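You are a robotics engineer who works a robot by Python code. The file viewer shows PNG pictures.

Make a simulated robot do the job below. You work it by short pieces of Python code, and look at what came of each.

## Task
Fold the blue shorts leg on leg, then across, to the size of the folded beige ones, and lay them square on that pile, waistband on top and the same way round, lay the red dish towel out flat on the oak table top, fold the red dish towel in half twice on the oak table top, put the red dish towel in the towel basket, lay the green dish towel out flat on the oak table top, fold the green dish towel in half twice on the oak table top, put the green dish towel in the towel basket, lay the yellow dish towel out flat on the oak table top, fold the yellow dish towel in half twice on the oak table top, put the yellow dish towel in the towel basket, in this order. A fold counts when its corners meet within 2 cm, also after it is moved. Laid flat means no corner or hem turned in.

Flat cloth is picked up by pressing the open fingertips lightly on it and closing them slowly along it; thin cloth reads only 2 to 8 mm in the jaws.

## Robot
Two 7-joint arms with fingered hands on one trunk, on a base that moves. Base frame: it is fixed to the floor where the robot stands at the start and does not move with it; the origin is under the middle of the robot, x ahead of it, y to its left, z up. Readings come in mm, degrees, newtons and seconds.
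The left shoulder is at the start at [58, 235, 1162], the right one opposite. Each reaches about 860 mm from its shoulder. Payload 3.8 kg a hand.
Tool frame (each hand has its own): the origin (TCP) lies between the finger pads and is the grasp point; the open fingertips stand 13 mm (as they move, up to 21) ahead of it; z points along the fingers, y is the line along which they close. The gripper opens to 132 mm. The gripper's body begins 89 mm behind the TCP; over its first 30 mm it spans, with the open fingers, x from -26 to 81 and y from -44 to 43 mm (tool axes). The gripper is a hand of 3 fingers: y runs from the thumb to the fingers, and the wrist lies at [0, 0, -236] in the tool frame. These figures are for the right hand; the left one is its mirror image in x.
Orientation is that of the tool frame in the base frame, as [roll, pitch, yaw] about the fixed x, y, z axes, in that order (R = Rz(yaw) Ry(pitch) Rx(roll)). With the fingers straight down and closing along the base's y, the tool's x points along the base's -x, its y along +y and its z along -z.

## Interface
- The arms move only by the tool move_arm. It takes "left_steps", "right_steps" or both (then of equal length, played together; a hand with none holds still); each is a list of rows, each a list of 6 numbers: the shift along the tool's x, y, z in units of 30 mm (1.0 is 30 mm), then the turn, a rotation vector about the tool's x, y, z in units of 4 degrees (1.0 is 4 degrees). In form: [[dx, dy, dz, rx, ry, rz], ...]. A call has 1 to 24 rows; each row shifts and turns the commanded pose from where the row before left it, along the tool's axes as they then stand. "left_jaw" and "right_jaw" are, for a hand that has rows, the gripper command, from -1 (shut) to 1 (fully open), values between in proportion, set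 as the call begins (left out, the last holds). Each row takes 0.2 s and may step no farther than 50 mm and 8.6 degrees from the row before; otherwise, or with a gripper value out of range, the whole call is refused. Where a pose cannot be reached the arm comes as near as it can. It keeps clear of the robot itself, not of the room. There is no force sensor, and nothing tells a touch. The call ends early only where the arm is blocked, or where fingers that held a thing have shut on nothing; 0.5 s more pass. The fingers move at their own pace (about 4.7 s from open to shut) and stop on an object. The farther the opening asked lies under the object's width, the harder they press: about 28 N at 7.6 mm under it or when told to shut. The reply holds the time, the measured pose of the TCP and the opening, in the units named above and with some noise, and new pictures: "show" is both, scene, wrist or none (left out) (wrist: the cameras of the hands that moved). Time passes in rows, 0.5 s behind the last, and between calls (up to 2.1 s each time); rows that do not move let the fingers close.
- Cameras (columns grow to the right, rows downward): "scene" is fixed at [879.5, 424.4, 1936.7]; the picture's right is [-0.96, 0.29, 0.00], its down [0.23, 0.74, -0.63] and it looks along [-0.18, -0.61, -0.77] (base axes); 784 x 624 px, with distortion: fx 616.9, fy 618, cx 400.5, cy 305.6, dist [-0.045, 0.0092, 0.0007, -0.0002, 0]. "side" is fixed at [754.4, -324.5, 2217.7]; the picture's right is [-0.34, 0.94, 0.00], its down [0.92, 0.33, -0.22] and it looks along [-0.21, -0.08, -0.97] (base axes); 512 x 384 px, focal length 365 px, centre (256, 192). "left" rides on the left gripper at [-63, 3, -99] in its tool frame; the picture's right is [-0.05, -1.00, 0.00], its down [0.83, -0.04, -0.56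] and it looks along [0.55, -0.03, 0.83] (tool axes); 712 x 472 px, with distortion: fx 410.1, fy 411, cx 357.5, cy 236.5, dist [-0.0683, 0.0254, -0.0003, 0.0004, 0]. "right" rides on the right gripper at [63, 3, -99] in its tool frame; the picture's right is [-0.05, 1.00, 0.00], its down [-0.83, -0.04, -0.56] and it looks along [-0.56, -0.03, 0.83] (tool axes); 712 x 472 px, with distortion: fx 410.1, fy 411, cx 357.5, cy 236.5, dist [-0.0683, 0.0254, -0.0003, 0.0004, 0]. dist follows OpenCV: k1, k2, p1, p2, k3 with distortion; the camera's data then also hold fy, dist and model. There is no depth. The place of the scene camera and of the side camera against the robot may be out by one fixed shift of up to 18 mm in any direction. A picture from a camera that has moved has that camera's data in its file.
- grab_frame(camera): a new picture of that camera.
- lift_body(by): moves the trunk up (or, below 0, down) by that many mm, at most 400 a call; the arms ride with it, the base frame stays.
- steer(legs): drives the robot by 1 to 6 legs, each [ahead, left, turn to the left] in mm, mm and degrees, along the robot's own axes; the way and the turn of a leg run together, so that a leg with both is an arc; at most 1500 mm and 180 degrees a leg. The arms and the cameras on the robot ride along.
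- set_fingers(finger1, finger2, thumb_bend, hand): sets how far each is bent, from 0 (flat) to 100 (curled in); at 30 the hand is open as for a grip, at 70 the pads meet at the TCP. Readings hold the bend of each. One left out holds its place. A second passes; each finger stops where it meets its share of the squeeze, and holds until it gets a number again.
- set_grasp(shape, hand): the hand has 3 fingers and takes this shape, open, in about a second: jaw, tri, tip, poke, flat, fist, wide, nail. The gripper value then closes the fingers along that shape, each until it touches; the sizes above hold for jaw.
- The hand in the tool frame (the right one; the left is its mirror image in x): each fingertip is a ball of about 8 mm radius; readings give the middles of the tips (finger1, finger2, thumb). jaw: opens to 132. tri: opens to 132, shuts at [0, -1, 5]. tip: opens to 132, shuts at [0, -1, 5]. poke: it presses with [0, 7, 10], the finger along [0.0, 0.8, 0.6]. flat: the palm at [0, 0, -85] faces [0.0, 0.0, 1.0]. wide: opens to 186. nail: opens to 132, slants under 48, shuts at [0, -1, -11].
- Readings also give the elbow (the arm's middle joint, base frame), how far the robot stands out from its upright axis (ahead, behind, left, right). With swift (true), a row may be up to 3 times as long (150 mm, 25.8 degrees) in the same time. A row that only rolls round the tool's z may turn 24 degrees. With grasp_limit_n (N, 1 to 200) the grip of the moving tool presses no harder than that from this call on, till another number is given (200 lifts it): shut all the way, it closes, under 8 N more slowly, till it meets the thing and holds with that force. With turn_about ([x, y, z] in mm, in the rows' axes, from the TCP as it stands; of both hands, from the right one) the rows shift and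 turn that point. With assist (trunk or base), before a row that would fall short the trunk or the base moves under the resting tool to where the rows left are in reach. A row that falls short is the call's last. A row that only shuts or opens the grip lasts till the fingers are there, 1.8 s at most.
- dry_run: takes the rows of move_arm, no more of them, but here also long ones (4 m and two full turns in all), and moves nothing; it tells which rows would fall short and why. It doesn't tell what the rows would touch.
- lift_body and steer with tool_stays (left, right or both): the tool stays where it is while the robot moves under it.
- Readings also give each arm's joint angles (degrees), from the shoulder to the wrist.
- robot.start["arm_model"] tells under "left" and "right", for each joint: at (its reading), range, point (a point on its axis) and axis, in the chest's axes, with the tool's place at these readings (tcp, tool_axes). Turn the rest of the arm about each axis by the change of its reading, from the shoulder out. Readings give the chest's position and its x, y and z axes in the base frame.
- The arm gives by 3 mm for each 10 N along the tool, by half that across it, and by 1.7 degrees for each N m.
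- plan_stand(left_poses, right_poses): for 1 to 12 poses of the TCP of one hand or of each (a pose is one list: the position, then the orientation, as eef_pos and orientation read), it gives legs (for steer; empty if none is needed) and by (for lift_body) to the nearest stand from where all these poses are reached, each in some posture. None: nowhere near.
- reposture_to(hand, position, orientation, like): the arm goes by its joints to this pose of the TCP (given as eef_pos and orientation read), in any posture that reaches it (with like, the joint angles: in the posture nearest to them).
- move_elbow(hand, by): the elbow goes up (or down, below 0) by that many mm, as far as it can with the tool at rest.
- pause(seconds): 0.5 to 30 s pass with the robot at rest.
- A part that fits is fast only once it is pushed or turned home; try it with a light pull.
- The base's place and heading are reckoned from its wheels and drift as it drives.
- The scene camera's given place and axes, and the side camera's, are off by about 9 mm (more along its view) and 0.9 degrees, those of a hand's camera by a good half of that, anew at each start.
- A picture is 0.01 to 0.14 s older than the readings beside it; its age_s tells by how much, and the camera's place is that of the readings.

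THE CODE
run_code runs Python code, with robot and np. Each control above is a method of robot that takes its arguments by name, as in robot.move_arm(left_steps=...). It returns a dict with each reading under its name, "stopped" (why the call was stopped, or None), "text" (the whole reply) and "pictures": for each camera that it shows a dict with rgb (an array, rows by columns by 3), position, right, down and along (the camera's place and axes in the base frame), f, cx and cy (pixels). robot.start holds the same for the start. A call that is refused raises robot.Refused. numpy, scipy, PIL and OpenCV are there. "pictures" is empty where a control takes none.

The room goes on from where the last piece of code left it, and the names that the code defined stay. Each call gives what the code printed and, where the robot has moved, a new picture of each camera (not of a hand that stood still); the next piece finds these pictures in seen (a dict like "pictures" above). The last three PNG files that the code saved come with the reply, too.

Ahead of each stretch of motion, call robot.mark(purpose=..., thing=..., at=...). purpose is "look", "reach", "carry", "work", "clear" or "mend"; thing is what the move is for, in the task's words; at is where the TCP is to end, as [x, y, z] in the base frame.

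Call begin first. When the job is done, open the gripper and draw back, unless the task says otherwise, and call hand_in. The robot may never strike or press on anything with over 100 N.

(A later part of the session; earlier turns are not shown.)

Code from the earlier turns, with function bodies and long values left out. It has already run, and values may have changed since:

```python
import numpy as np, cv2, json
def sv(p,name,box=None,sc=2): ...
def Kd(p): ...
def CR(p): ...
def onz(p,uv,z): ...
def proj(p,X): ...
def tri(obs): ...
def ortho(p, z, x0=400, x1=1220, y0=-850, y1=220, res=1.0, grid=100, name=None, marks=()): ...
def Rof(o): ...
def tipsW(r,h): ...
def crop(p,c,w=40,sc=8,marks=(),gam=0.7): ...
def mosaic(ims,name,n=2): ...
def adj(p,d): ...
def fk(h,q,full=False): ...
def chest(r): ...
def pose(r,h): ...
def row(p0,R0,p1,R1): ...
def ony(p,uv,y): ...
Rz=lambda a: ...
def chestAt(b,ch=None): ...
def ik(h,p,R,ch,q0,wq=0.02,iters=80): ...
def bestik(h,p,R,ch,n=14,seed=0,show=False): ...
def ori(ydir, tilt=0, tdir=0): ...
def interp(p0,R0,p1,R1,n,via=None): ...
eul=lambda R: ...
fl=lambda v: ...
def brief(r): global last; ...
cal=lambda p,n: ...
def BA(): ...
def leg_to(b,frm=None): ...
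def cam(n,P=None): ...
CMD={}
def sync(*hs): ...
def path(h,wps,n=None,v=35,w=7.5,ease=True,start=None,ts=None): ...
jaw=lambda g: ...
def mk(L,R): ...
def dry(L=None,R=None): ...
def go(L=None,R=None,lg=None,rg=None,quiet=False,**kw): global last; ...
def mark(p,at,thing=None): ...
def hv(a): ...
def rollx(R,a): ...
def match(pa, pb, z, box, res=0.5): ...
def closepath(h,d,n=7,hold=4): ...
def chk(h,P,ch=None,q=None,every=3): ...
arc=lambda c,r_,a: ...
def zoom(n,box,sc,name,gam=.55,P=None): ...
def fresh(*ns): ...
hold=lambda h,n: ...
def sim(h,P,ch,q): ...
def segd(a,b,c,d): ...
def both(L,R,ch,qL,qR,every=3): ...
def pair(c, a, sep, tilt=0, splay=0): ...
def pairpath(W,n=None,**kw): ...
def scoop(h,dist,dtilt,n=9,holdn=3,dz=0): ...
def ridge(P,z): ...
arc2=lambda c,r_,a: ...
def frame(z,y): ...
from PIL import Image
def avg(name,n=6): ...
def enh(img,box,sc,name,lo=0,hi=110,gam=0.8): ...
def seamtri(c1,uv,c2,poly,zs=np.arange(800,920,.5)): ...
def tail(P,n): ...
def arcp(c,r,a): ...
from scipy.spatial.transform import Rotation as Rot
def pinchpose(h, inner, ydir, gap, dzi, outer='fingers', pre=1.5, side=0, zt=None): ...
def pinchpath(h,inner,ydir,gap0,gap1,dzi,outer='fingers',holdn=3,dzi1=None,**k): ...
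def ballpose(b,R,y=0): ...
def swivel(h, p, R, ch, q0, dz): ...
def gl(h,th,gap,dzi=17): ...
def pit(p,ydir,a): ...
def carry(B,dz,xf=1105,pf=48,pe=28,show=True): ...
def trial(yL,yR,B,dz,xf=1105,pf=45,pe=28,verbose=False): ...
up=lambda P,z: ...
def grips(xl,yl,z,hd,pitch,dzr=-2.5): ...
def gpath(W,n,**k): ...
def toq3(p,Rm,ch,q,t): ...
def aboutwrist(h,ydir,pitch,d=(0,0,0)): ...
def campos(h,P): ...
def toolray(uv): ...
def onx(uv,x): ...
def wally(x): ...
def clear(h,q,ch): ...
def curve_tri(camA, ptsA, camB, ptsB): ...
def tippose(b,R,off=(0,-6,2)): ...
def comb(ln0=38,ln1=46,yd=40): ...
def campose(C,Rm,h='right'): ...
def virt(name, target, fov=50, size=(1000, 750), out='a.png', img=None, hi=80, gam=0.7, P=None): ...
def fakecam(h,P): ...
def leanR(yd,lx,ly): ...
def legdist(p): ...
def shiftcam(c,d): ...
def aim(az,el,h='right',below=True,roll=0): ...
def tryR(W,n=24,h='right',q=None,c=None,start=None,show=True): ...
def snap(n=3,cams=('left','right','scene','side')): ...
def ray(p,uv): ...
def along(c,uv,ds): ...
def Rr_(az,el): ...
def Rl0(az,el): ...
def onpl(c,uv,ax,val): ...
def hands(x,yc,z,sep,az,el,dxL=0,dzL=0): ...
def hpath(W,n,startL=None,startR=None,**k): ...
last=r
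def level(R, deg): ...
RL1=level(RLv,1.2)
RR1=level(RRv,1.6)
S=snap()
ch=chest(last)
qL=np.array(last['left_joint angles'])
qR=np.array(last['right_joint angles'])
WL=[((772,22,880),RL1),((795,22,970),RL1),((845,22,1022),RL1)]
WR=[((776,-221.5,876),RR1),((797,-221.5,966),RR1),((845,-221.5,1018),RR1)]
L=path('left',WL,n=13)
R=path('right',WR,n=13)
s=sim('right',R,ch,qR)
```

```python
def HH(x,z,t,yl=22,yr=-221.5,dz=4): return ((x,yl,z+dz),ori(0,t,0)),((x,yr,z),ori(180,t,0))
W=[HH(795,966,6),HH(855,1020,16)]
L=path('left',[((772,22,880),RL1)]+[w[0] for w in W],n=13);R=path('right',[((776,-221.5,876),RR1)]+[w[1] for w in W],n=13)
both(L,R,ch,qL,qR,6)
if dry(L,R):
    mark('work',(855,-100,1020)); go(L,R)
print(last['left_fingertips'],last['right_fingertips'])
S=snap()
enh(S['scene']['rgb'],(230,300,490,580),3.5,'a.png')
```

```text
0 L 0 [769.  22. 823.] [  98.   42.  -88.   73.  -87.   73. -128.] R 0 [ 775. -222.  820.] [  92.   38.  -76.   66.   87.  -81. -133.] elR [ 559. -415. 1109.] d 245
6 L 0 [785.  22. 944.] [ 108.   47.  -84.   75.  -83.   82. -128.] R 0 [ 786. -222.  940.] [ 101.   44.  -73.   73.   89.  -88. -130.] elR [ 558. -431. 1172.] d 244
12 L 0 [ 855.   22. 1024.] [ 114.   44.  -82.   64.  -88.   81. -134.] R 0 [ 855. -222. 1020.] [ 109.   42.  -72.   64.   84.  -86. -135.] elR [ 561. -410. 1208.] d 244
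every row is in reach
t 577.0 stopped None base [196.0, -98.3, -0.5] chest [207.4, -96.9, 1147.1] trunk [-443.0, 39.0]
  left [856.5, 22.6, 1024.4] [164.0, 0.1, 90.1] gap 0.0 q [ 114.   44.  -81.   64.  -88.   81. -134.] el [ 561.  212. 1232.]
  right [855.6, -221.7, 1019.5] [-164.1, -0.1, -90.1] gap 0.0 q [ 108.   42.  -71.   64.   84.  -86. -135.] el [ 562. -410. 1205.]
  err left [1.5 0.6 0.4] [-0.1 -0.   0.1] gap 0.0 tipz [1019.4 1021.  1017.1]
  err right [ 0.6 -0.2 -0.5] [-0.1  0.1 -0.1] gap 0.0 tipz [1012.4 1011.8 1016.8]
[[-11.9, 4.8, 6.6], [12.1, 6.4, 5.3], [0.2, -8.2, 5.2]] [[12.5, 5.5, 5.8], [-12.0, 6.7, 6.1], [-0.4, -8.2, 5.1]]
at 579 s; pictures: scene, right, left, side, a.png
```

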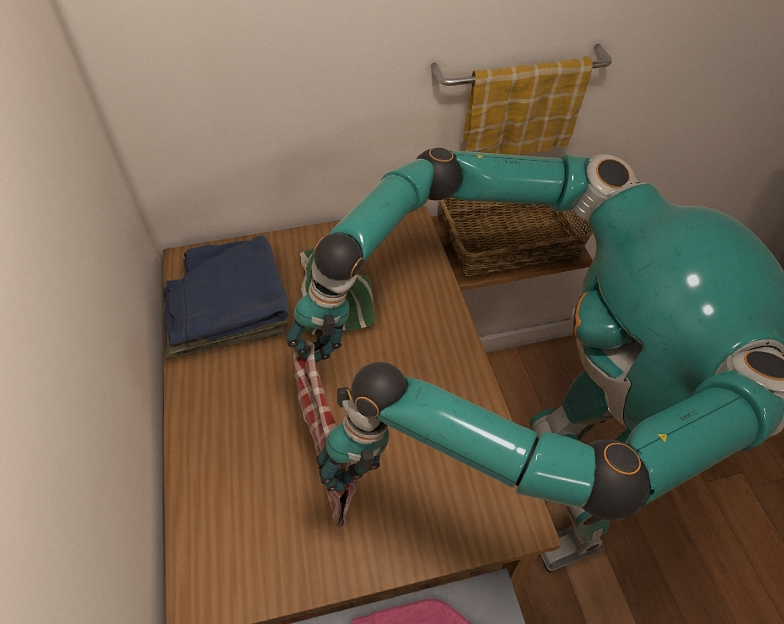

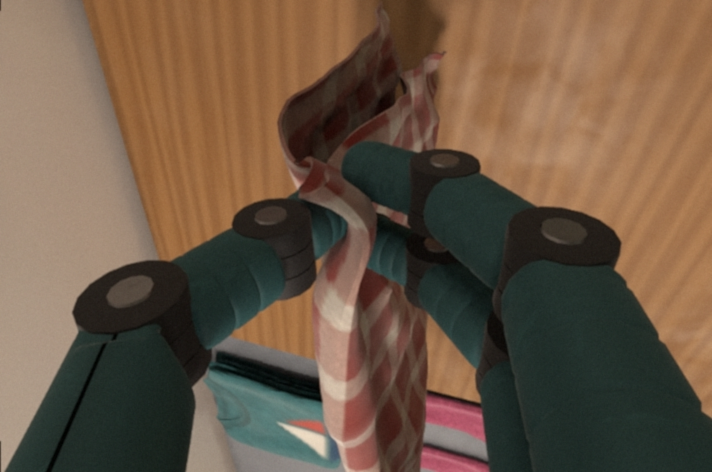

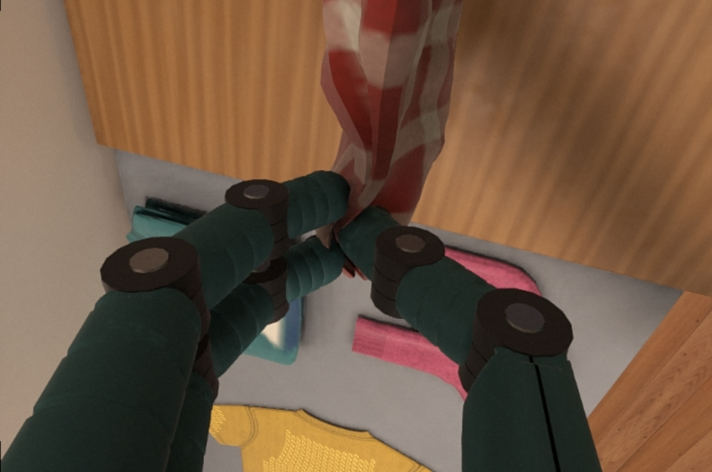

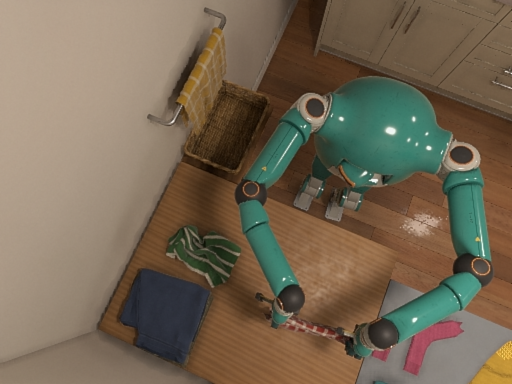

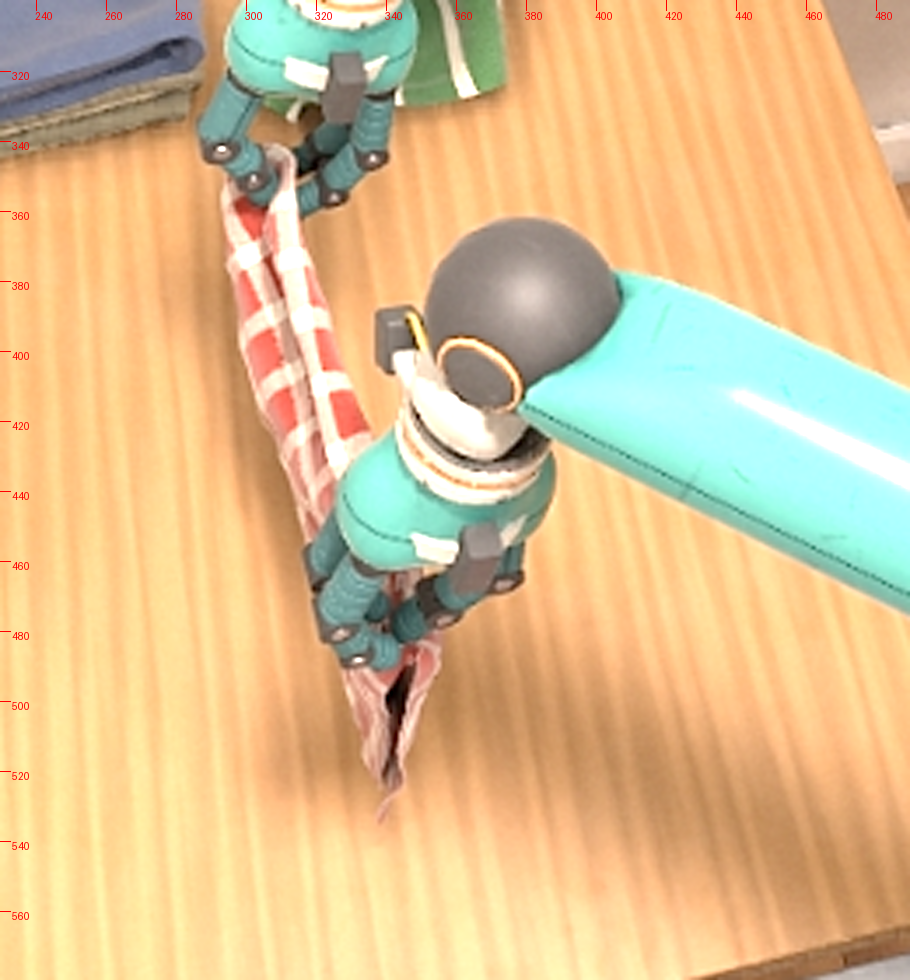

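```python
ch=chest(last); qL=np.array(last['left_joint angles']); qR=np.array(last['right_joint angles'])
W=[HH(838,985,17),HH(780,940,20),HH(700,883,25),HH(640,840,29),HH(600,822,30)]
L=path('left',[w[0] for w in W],n=20);R=path('right',[w[1] for w in W],n=20)
both(L,R,ch,qL,qR,6)
s=sim('right',R,ch,qR);print(np.array([clear('right',a[1],ch) for a in s]).min(0))
if dry(L,R):
    mark('work',(600,-100,822)); go(L,R)
print(last['left_fingertips'],last['right_fingertips'])
S=snap()
ortho(S['scene'],803,520,900,-290,110,0.5,50,'a.png')
```

```text
0 L 0 [ 852.   22. 1015.] [ 113.   45.  -82.   67.  -89.   80. -133.] R 0 [ 852. -222. 1011.] [ 107.   43.  -71.   66.   83.  -85. -134.] elR [ 561. -415. 1202.] d 243
6 L 0 [780.  22. 944.] [ 107.   54.  -85.   96. -100.   72. -112.] R 0 [ 780. -222.  940.] [  99.   53.  -73.   95.   74.  -79. -114.] elR [ 542. -475. 1171.] d 244
12 L 0 [696.  22. 884.] [ 102.   58.  -90.  119. -119.   72.  -88.] R 0 [ 696. -222.  880.] [ 91.  57. -78. 119.  58. -79. -94.] elR [ 523. -508. 1142.] d 244
18 L 0 [608.  22. 829.] [  94.   55.  -96.  135. -140.   81.  -68.] R 0 [ 608. -222.  825.] [ 82.  55. -85. 135.  38. -86. -77.] elR [ 513. -513. 1093.] d 243
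19 L 0 [600.  22. 826.] [  93.   54.  -96.  136. -141.   82.  -67.] R 0 [ 600. -222.  822.] [ 82.  55. -85. 136.  37. -87. -75.] elR [ 513. -512. 1089.] d 243
[170 218 515]
every row is in reach
t 583.7 stopped None base [196.0, -98.3, -0.5] chest [208.0, -97.0, 1146.4] trunk [-443.0, 39.0]
  left [600.8, 22.5, 826.2] [150.5, 0.2, 90.2] gap 0.0 q [  93.   55.  -96.  136. -140.   82.  -67.] el [ 535.  299. 1136.]
  right [600.5, -221.2, 821.7] [-150.3, 0.1, -89.8] gap 0.0 q [ 83.  55. -86. 136.  37. -86. -75.] el [ 514. -513. 1092.]
  err left [0.8 0.5 0.2] [-0.2  0.5  0.2] gap 0.0 tipz [822.9 824.7 817.9]
  err right [ 0.5  0.3 -0.3] [0.1 0.3 0.2] gap 0.0 tipz [813.9 813.1 821.3]
[[-11.9, 4.8, 6.6], [12.1, 6.4, 5.3], [-0.4, -7.9, 5.1]] [[12.5, 5.5, 5.8], [-12.0, 6.7, 6.1], [-0.4, -8.2, 5.1]]
at 584 s; pictures: scene, right, left, side, a.png
```

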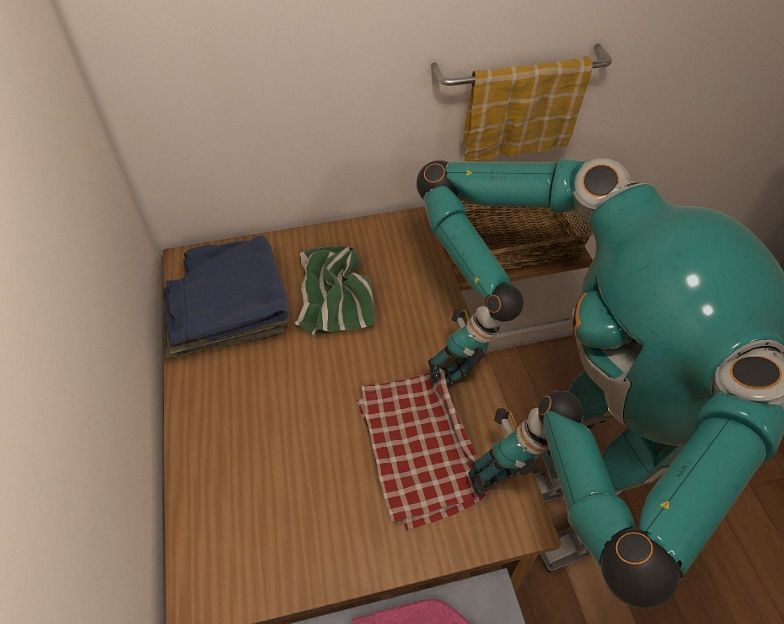

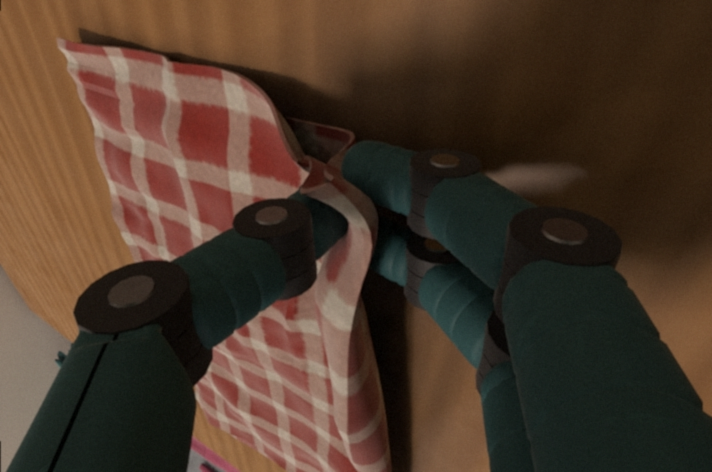

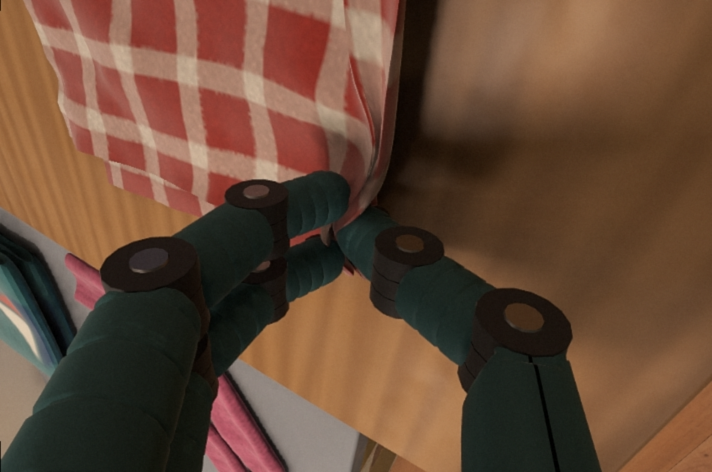

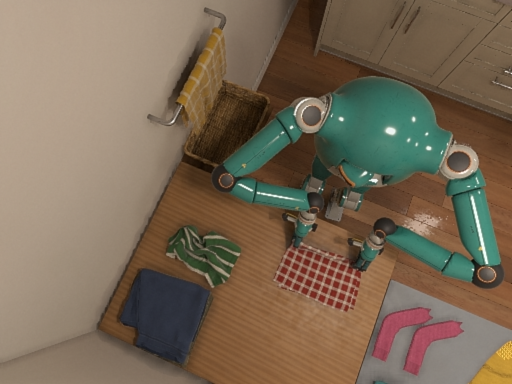

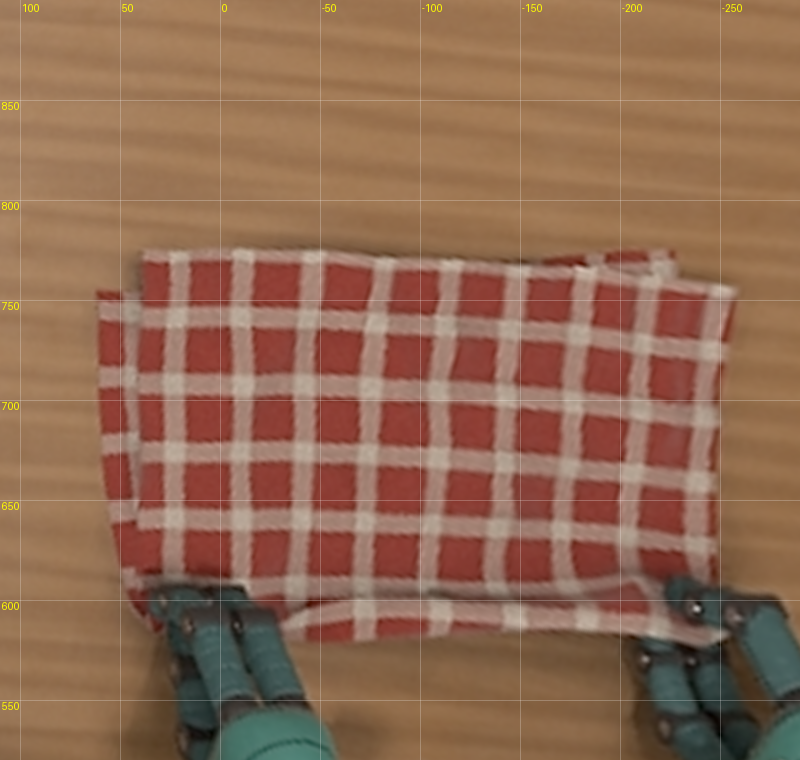

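```python
enh(S['scene']['rgb'],(380,440,520,540),7,'a.png')
enh(S['scene']['rgb'],(345,350,485,450),7,'b.png')
enh(S['right']['rgb'],(40,10,460,290),2.4,'c.png')
```

```text
at 584 s; pictures: a.png, b.png, c.png
```

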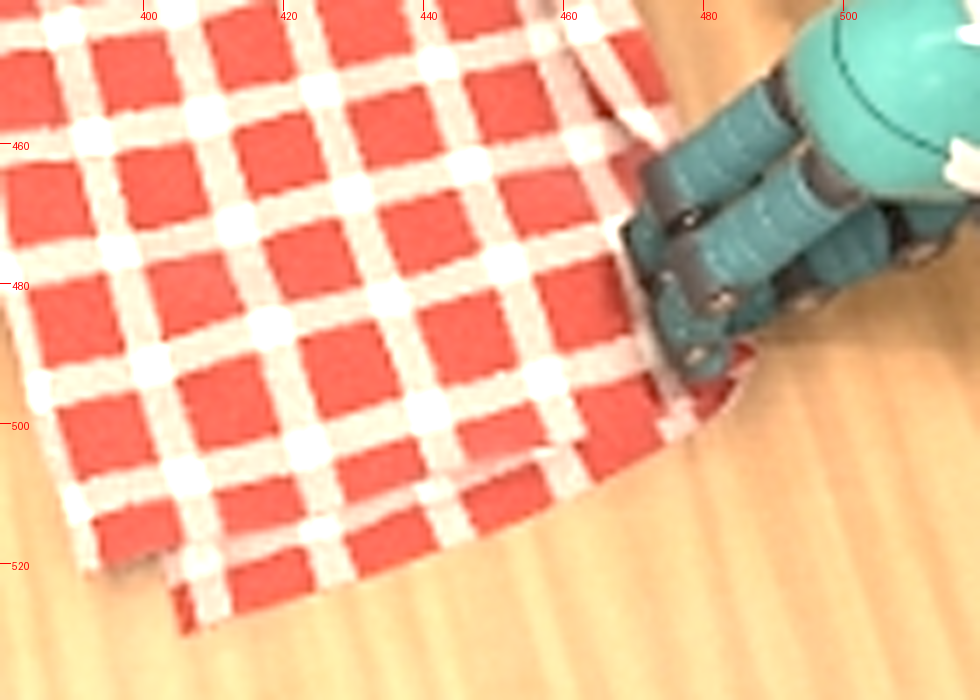

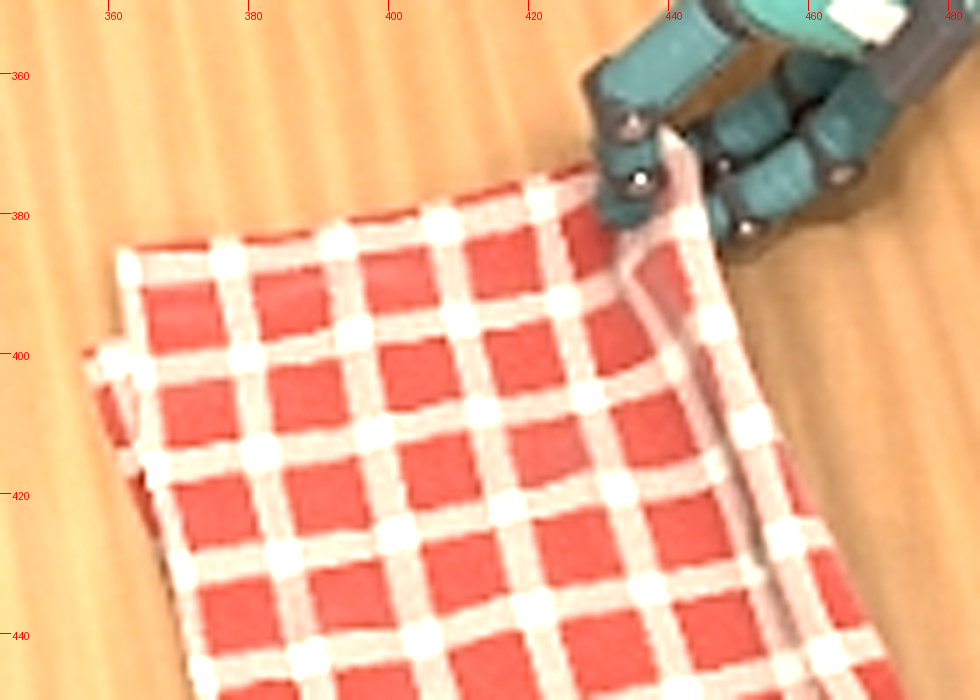

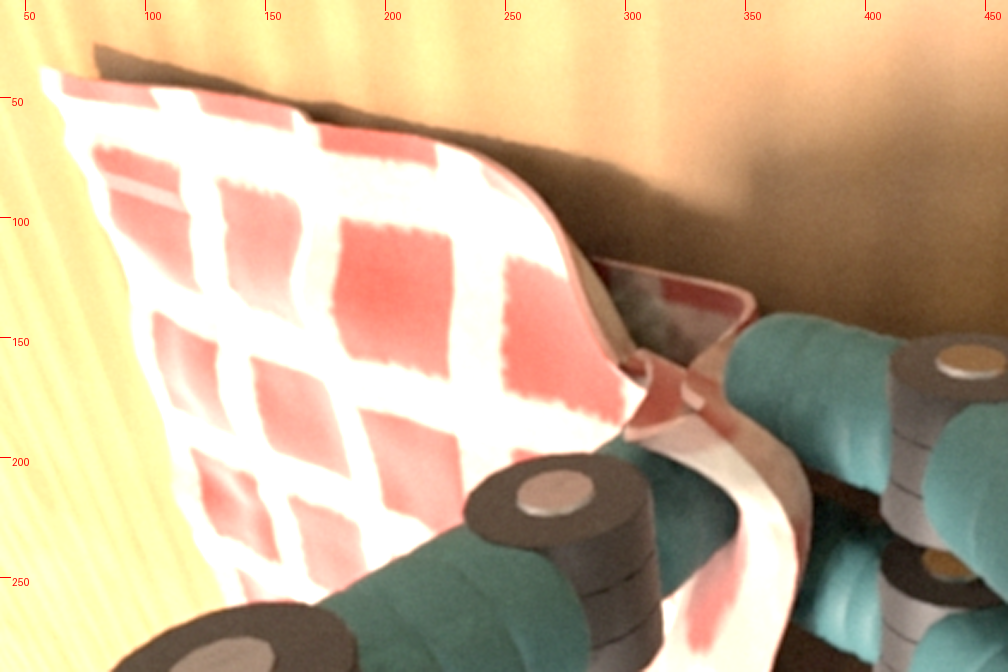

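```python
c=S['right']
for nm,uv in [('botZ',(353,136)),('botedge',(288,118)),('topcorner',(57,38)),('top s2',(110,47)),('top s3',(165,55)),('top s4',(228,70)),('top s5',(272,120)),('apex',(303,190)),('kink',(308,165))]:
    print(nm,[np.round(onz(c,uv,z)[:2]) for z in (800,808,816,824,832)])
print(tipsW(last,'right'),tipsW(last,'left'))
ortho(S['right'],803,520,900,-330,-100,0.4,25,'a.png')
ortho(S['left'],807,520,900,-100,130,0.4,25,'b.png')
ortho(S['side'],803,520,900,-290,110,0.5,50,'c.png')
```

```text
botZ [array([ 611., -236.]), array([ 606., -240.]), array([ 601., -243.]), array([ 596., -246.]), array([ 591., -250.])]
botedge [array([ 636., -239.]), array([ 629., -242.]), array([ 622., -245.]), array([ 615., -248.]), array([ 608., -252.])]
topcorner [array([ 768., -260.]), array([ 750., -262.]), array([ 733., -263.]), array([ 716., -265.]), array([ 699., -266.])]
top s2 [array([ 727., -258.]), array([ 713., -259.]), array([ 699., -261.]), array([ 685., -263.]), array([ 671., -265.])]
top s3 [array([ 692., -256.]), array([ 681., -258.]), array([ 669., -260.]), array([ 658., -261.]), array([ 647., -263.])]
top s4 [array([ 660., -252.]), array([ 651., -254.]), array([ 642., -257.]), array([ 634., -259.]), array([ 625., -261.])]
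top s5 [array([ 643., -237.]), array([ 636., -240.]), array([ 628., -244.]), array([ 621., -247.]), array([ 613., -250.])]
apex [array([ 634., -213.]), array([ 627., -218.]), array([ 620., -223.]), array([ 613., -228.]), array([ 607., -234.])]
kink [array([ 630., -223.]), array([ 624., -227.]), array([ 617., -232.]), array([ 611., -236.]), array([ 604., -241.])]
[[ 598.6 -233.7  813.9]
 [ 597.7 -209.2  813.1]
 [ 610.1 -220.8  821.3]] [[608.3  10.6 822.9]
 [608.9  34.6 824.7]
 [596.4  22.1 817.9]]
at 584 s; pictures: a.png, b.png, c.png
```

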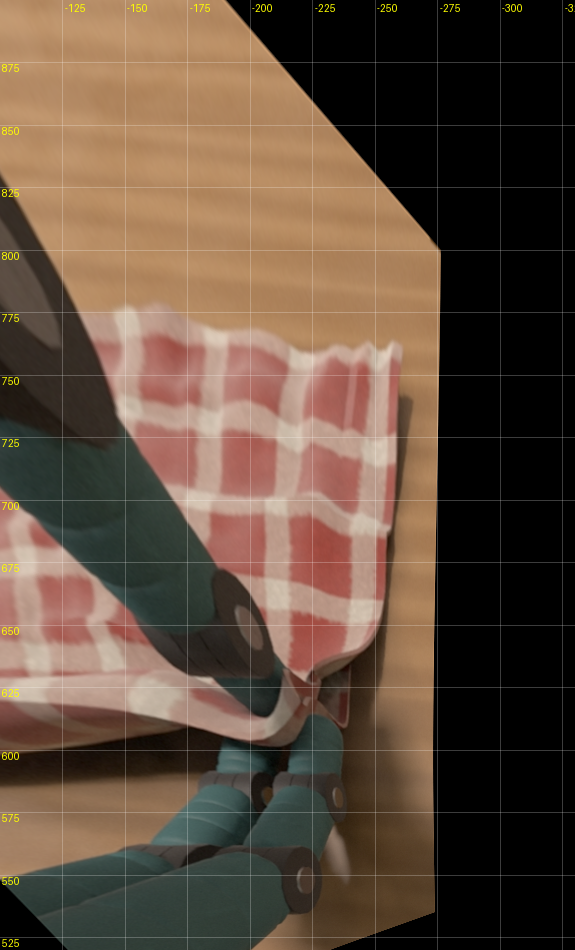

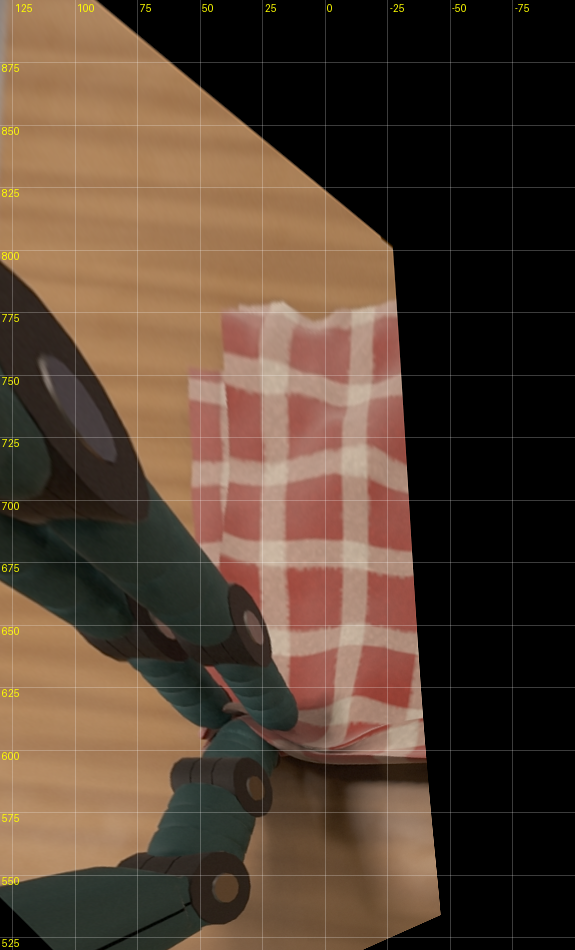

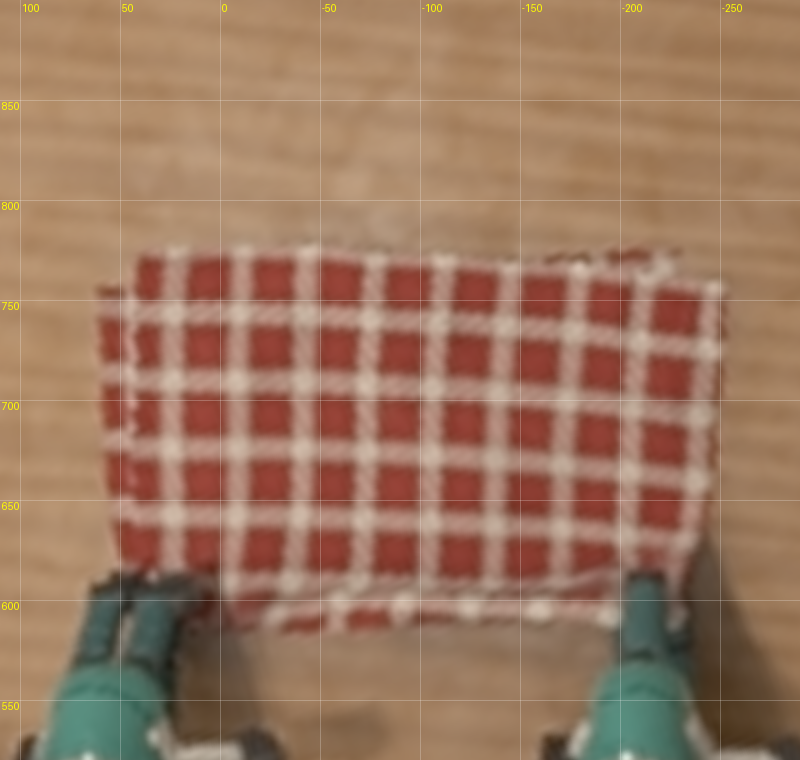

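```python
def ballpath(h,pts,tilts,gaps,ydir,digit='fingers',tdir=0):
    P=[]
    for b,t,g in zip(pts,tilts,gaps):
        R=ori(ydir,t,tdir); sg=1 if digit=='fingers' else -1
        P.append((np.array(b,float)-R@np.array([0,sg*(g/2+8.0),5.0 if sg>0 else 4.5]),R))
    return P
n=10
tt=np.linspace(30,-12,n+1)[1:]
gg=np.minimum(40,np.maximum(-3,5.6*(np.arange(1,n+1))-3))
bx=np.interp(np.arange(1,n+1),[0,6,10],[608.6,622,622]); bz=np.interp(np.arange(1,n+1),[0,6,9,10],[823.8,822,813,811])
L=ballpath('left',[(x,22,z) for x,z in zip(bx,bz)],tt,gg,0)
for (p,R),g in zip(L,gg): print(np.round(p,1),np.round(p+R@np.array([0,-(g/2+8),4.5]),1))
ch=chest(last); chk('left',L)
print(dry(L))
```

```text
[600.3  22.  824. ] [593.9  22.  815.9]
[600.   22.  823.4] [590.4  22.  814.8]
[599.6  22.  823.2] [586.7  22.  814.5]
[599.2  22.  823.4] [583.  22. 815.]
[598.7  22.  824. ] [579.2  22.  816.4]
[598.4  22.  825. ] [575.5  22.  818.6]
[595.8  22.  823.7] [569.8  22.  819. ]
[594.4  22.  822.7] [566.1  22.  820. ]
[594.9  22.  821.8] [566.6  22.  821.1]
[595.7  22.  821.7] [567.3  22.  823.1]
   left 2 0 [600.  22. 823.] [  96.   56.  -94.  130. -122.   74.  -78.] el [ 534.  302. 1153.]
   left 5 0 [598.  22. 825.] [  98.   56.  -92.  121. -103.   71.  -91.] el [ 535.  300. 1162.]
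   left 8 0 [595.  22. 822.] [  97.   54.  -90.  110.  -87.   73. -104.] el [ 540.  290. 1155.]
   left 9 0 [596.  22. 822.] [  97.   53.  -90.  106.  -83.   75. -109.] el [ 543.  285. 1151.]
every row is in reach
True
at 584 s; pictures: scene, side
```

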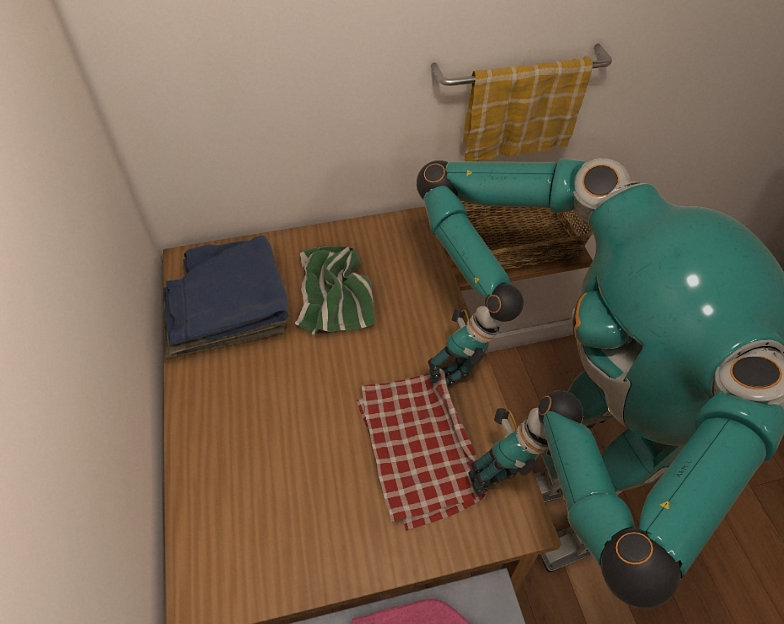

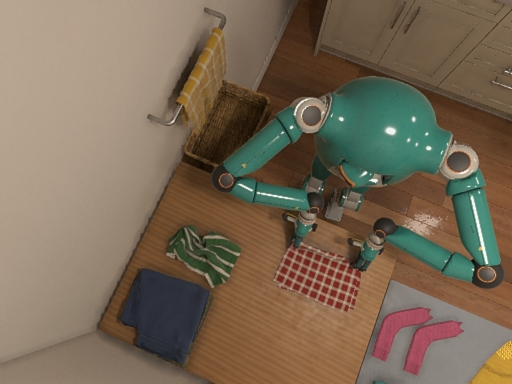

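```python
mark('work',L[-1][0]); go(L,None,lg=40)
print(last['left_fingertips'])
S=snap()
ortho(S['scene'],803,520,900,-290,110,0.5,50,'a.png')
enh(S['scene']['rgb'],(380,440,520,540),7,'b.png',gam=1.0)
```

```text
t 586.0 stopped None base [196.0, -98.3, -0.5] chest [207.5, -97.1, 1147.2] trunk [-443.0, 39.0]
  left [597.4, 22.1, 822.6] [-167.9, 0.3, 90.0] gap 40.2 q [  96.   53.  -90.  106.  -82.   75. -109.] el [ 542.  285. 1152.]
  right [600.9, -221.2, 821.9] [-150.3, 0.1, -89.8] gap 0.0 q [ 83.  55. -86. 136.  37. -86. -75.] el [ 514. -512. 1093.]
  err left [1.7 0.1 0.9] [-0.3  0.1 -0. ] gap 40.2 tipz [812.1 812.6 824.7]
[[-11.8, 27.2, 5.0], [12.4, 27.8, 4.2], [-0.3, -29.9, 4.3]]
at 586 s; pictures: scene, left, side, a.png, b.png
```

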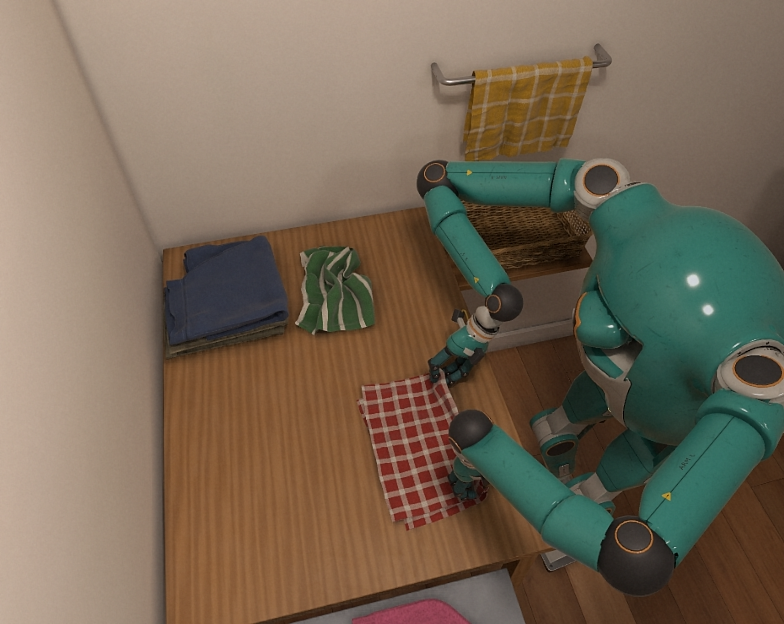

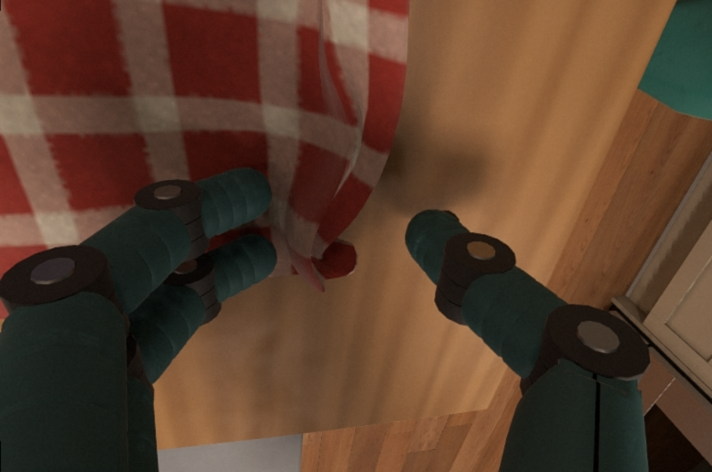

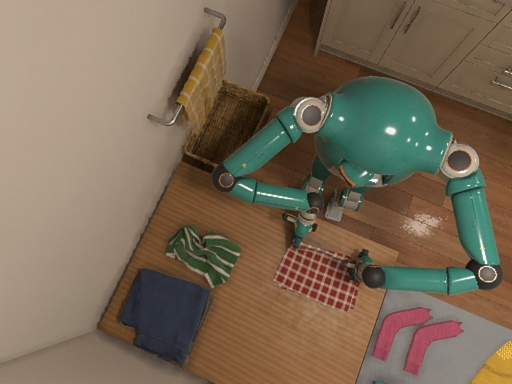

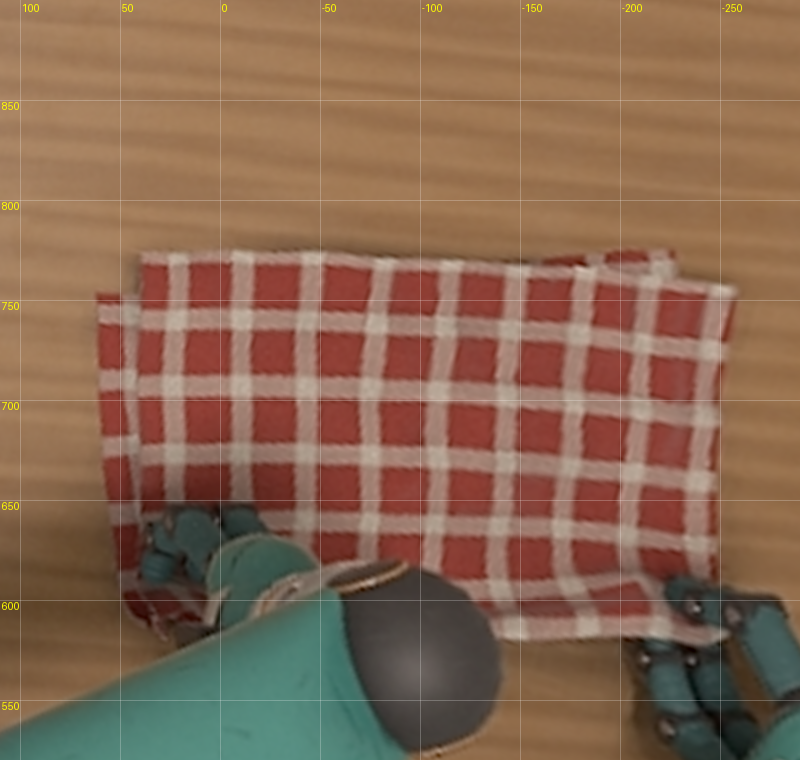

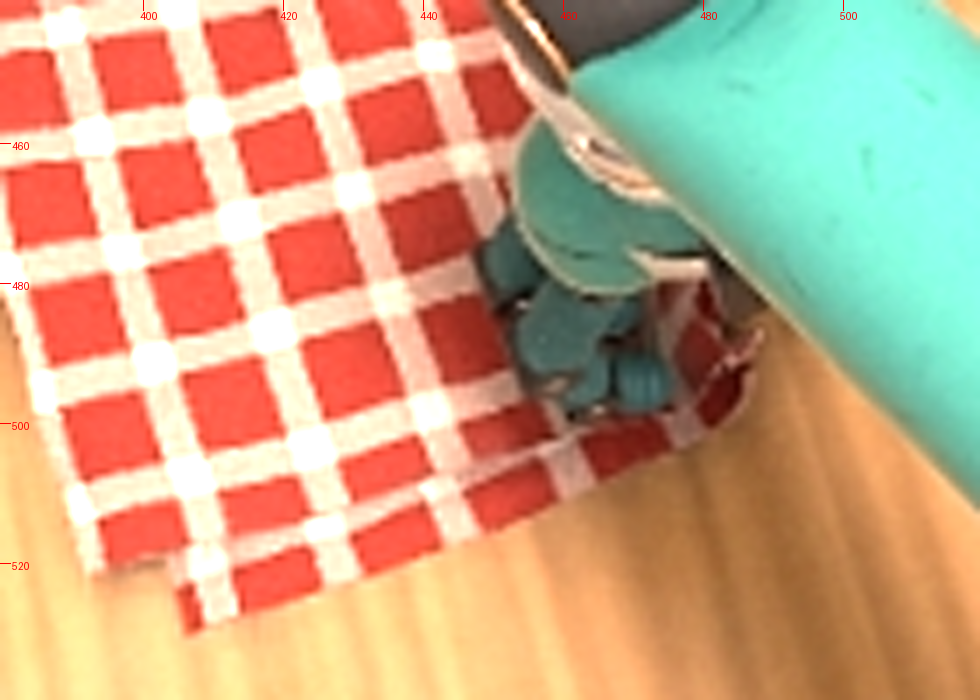

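```python
p,R=CMD['left']
L=path('left',[(p+np.array([-22,0,0]),R)],n=4,ease=False)
mark('work',L[-1][0]); go(L,None)
S=snap()
ortho(S['scene'],803,520,900,-290,110,0.5,50,'a.png')
```

```text
t 587.1 stopped None base [196.0, -98.3, -0.5] chest [207.3, -97.2, 1147.2] trunk [-443.0, 39.0]
  left [574.7, 21.8, 822.7] [-168.1, 0.3, 90.0] gap 39.8 q [  96.   54.  -90.  111.  -84.   74. -105.] el [ 538.  292. 1153.]
  right [600.7, -221.3, 821.9] [-150.3, 0.1, -89.8] gap 0.0 q [ 83.  55. -86. 136.  37. -86. -75.] el [ 514. -513. 1092.]
  err left [ 1.  -0.2  1. ] [-0.3 -0.1  0. ] gap 39.8 tipz [812.3 812.8 824.7]
at 587 s; pictures: scene, left, side, a.png
```

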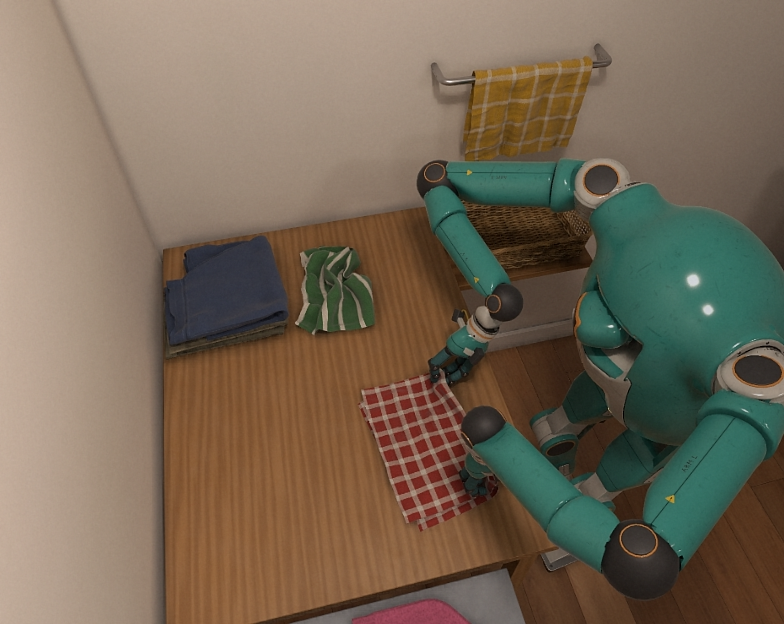

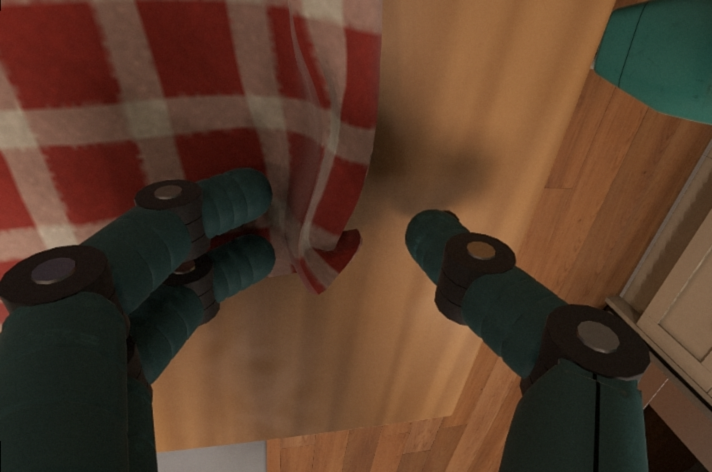

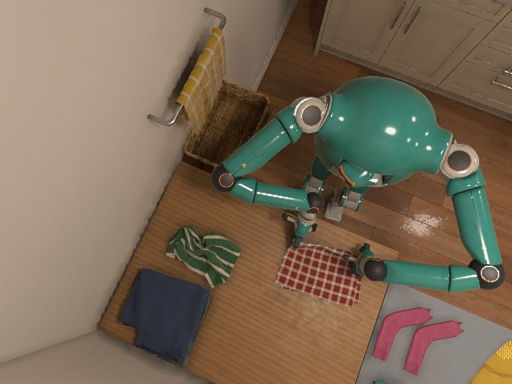

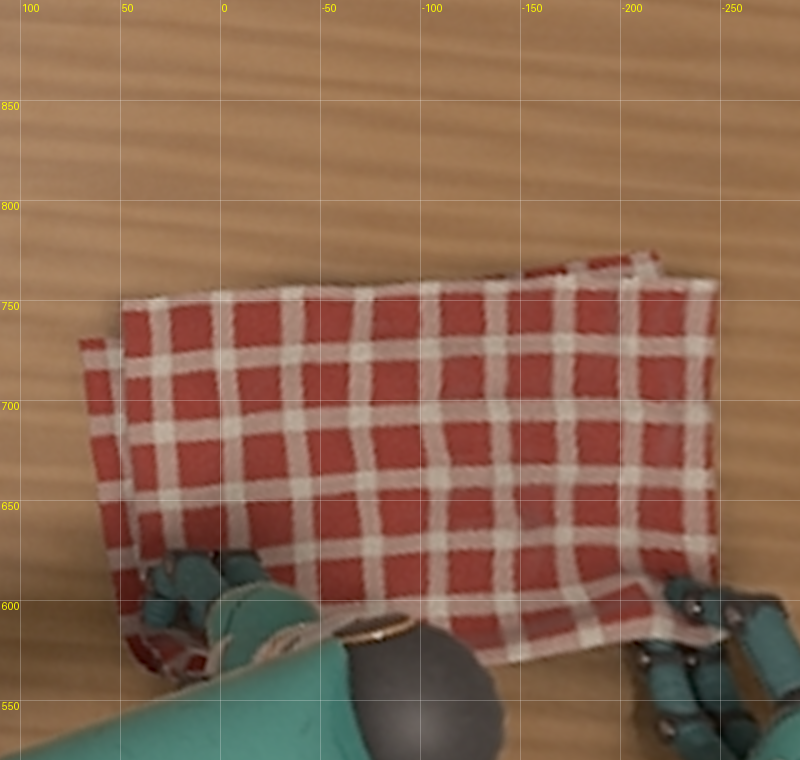

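```python
def twopose(h,fb,tb,fi=0,side=0):
    """fb: ball centre of finger fi (0/1, or None for the pair's middle), tb: thumb ball centre. returns (p,R),gap"""
    fb=np.array(fb,float);tb=np.array(tb,float)
    fx=0 if fi is None else (12 if (fi==0)==(h=='right') else -12)
    d=fb-tb; D=np.linalg.norm(d); s=np.sqrt(D*D-fx*fx); gap=s-16.5
    # tool vector thumb->finger
    v=np.array([fx,s,0.5]); 
    hd=np.degrees(np.arctan2(d[1],d[0])); el=np.degrees(np.arcsin(d[2]/D))
    R0=ori(hd)            # tool y along d (horizontal)
    R=Rot.from_rotvec(np.radians(el)*np.cross(R0[:,1],[0,0,1])).as_matrix()@R0
    R=Rot.from_rotvec(np.radians(side)*R[:,1]).as_matrix()@R
    a=np.arctan2(fx,s)    # turn about tool z so that v lies along old y
    R=R@Rot.from_rotvec([0,0,a]).as_matrix()
    p=tb-R@np.array([0,-s/2-0.5,4.4])
    return (p,R),gap
def tipsP(h,P,g):
    p,R=P; m=1 if h=='right' else -1; s=g+16.5
    return p+np.array([[12*m,s/2-.5,4.8],[-12*m,s/2-.5,4.8],[0,-s/2-.5,4.4]])@R.T
for sd in (-4,4):
    P,g=twopose('left',(712,61,819),(604,31,821),0,sd); print(g,np.round(tipsP('left',P,g),1))
```

```text
94.96299834474219 [[712.   61.  818.6]
 [703.1  83.2 817. ]
 [604.   31.  821. ]]
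94.96299834474219 [[712.   61.  818.6]
 [703.2  83.3 820.3]
 [604.   31.  821. ]]
at 587 s; pictures: none, as the robot has not moved
```

```python
P,g=twopose('left',(712,61,819),(604,31,821),0,4)
p,R=CMD['left']
L=path('left',[(p+np.array([3,0,30]),ori(3,-7,0)),((630,40,860),ori(13,0,0)),P],n=10)
chk('left',L)
mark('work',P[0]); go(L,None,lg=g)
print(np.round(tipsW(last,'left'),1))
S=snap()
t=tipsW(last,'left')
ortho(S['left'],804,540,800,-40,130,0.25,20,'a.png',marks=t)
ortho(S['side'],803,520,900,-290,110,0.5,50,'b.png')
```

```text
left 2 0 [579.  22. 853.] [100.  57. -89. 117. -87.  74. -96.] el [ 534.  300. 1176.]
   left 5 0 [625.  38. 860.] [100.  59. -89. 113. -90.  73. -93.] el [ 529.  307. 1182.]
   left 8 0 [653.  50. 833.] [ 99.  55. -91. 104. -91.  74. -89.] el [ 538.  292. 1168.]
   left 9 0 [656.  51. 825.] [ 98.  54. -91. 102. -91.  74. -89.] el [ 540.  289. 1163.]
t 589.6 stopped None base [196.0, -98.3, -0.5] chest [207.1, -97.1, 1147.7] trunk [-443.0, 39.0]
  left [657.1, 51.3, 824.6] [-179.3, -4.1, 111.7] gap 94.4 q [ 98.  54. -91. 102. -91.  74. -89.] el [ 540.  288. 1162.]
  right [600.8, -221.2, 821.9] [-150.3, 0.1, -89.8] gap 0.0 q [ 82.  55. -86. 136.  37. -86. -75.] el [ 514. -512. 1093.]
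  err left [ 0.7 -0.2 -0.2] [-0.   0.1  0.1] gap 94.4 tipz [816.8 820.2 821.6]
[[711.9  60.4 816.8]
 [704.9  83.  820.2]
 [604.9  30.3 821.6]]
at 590 s; pictures: scene, left, side, a.png, b.png
```

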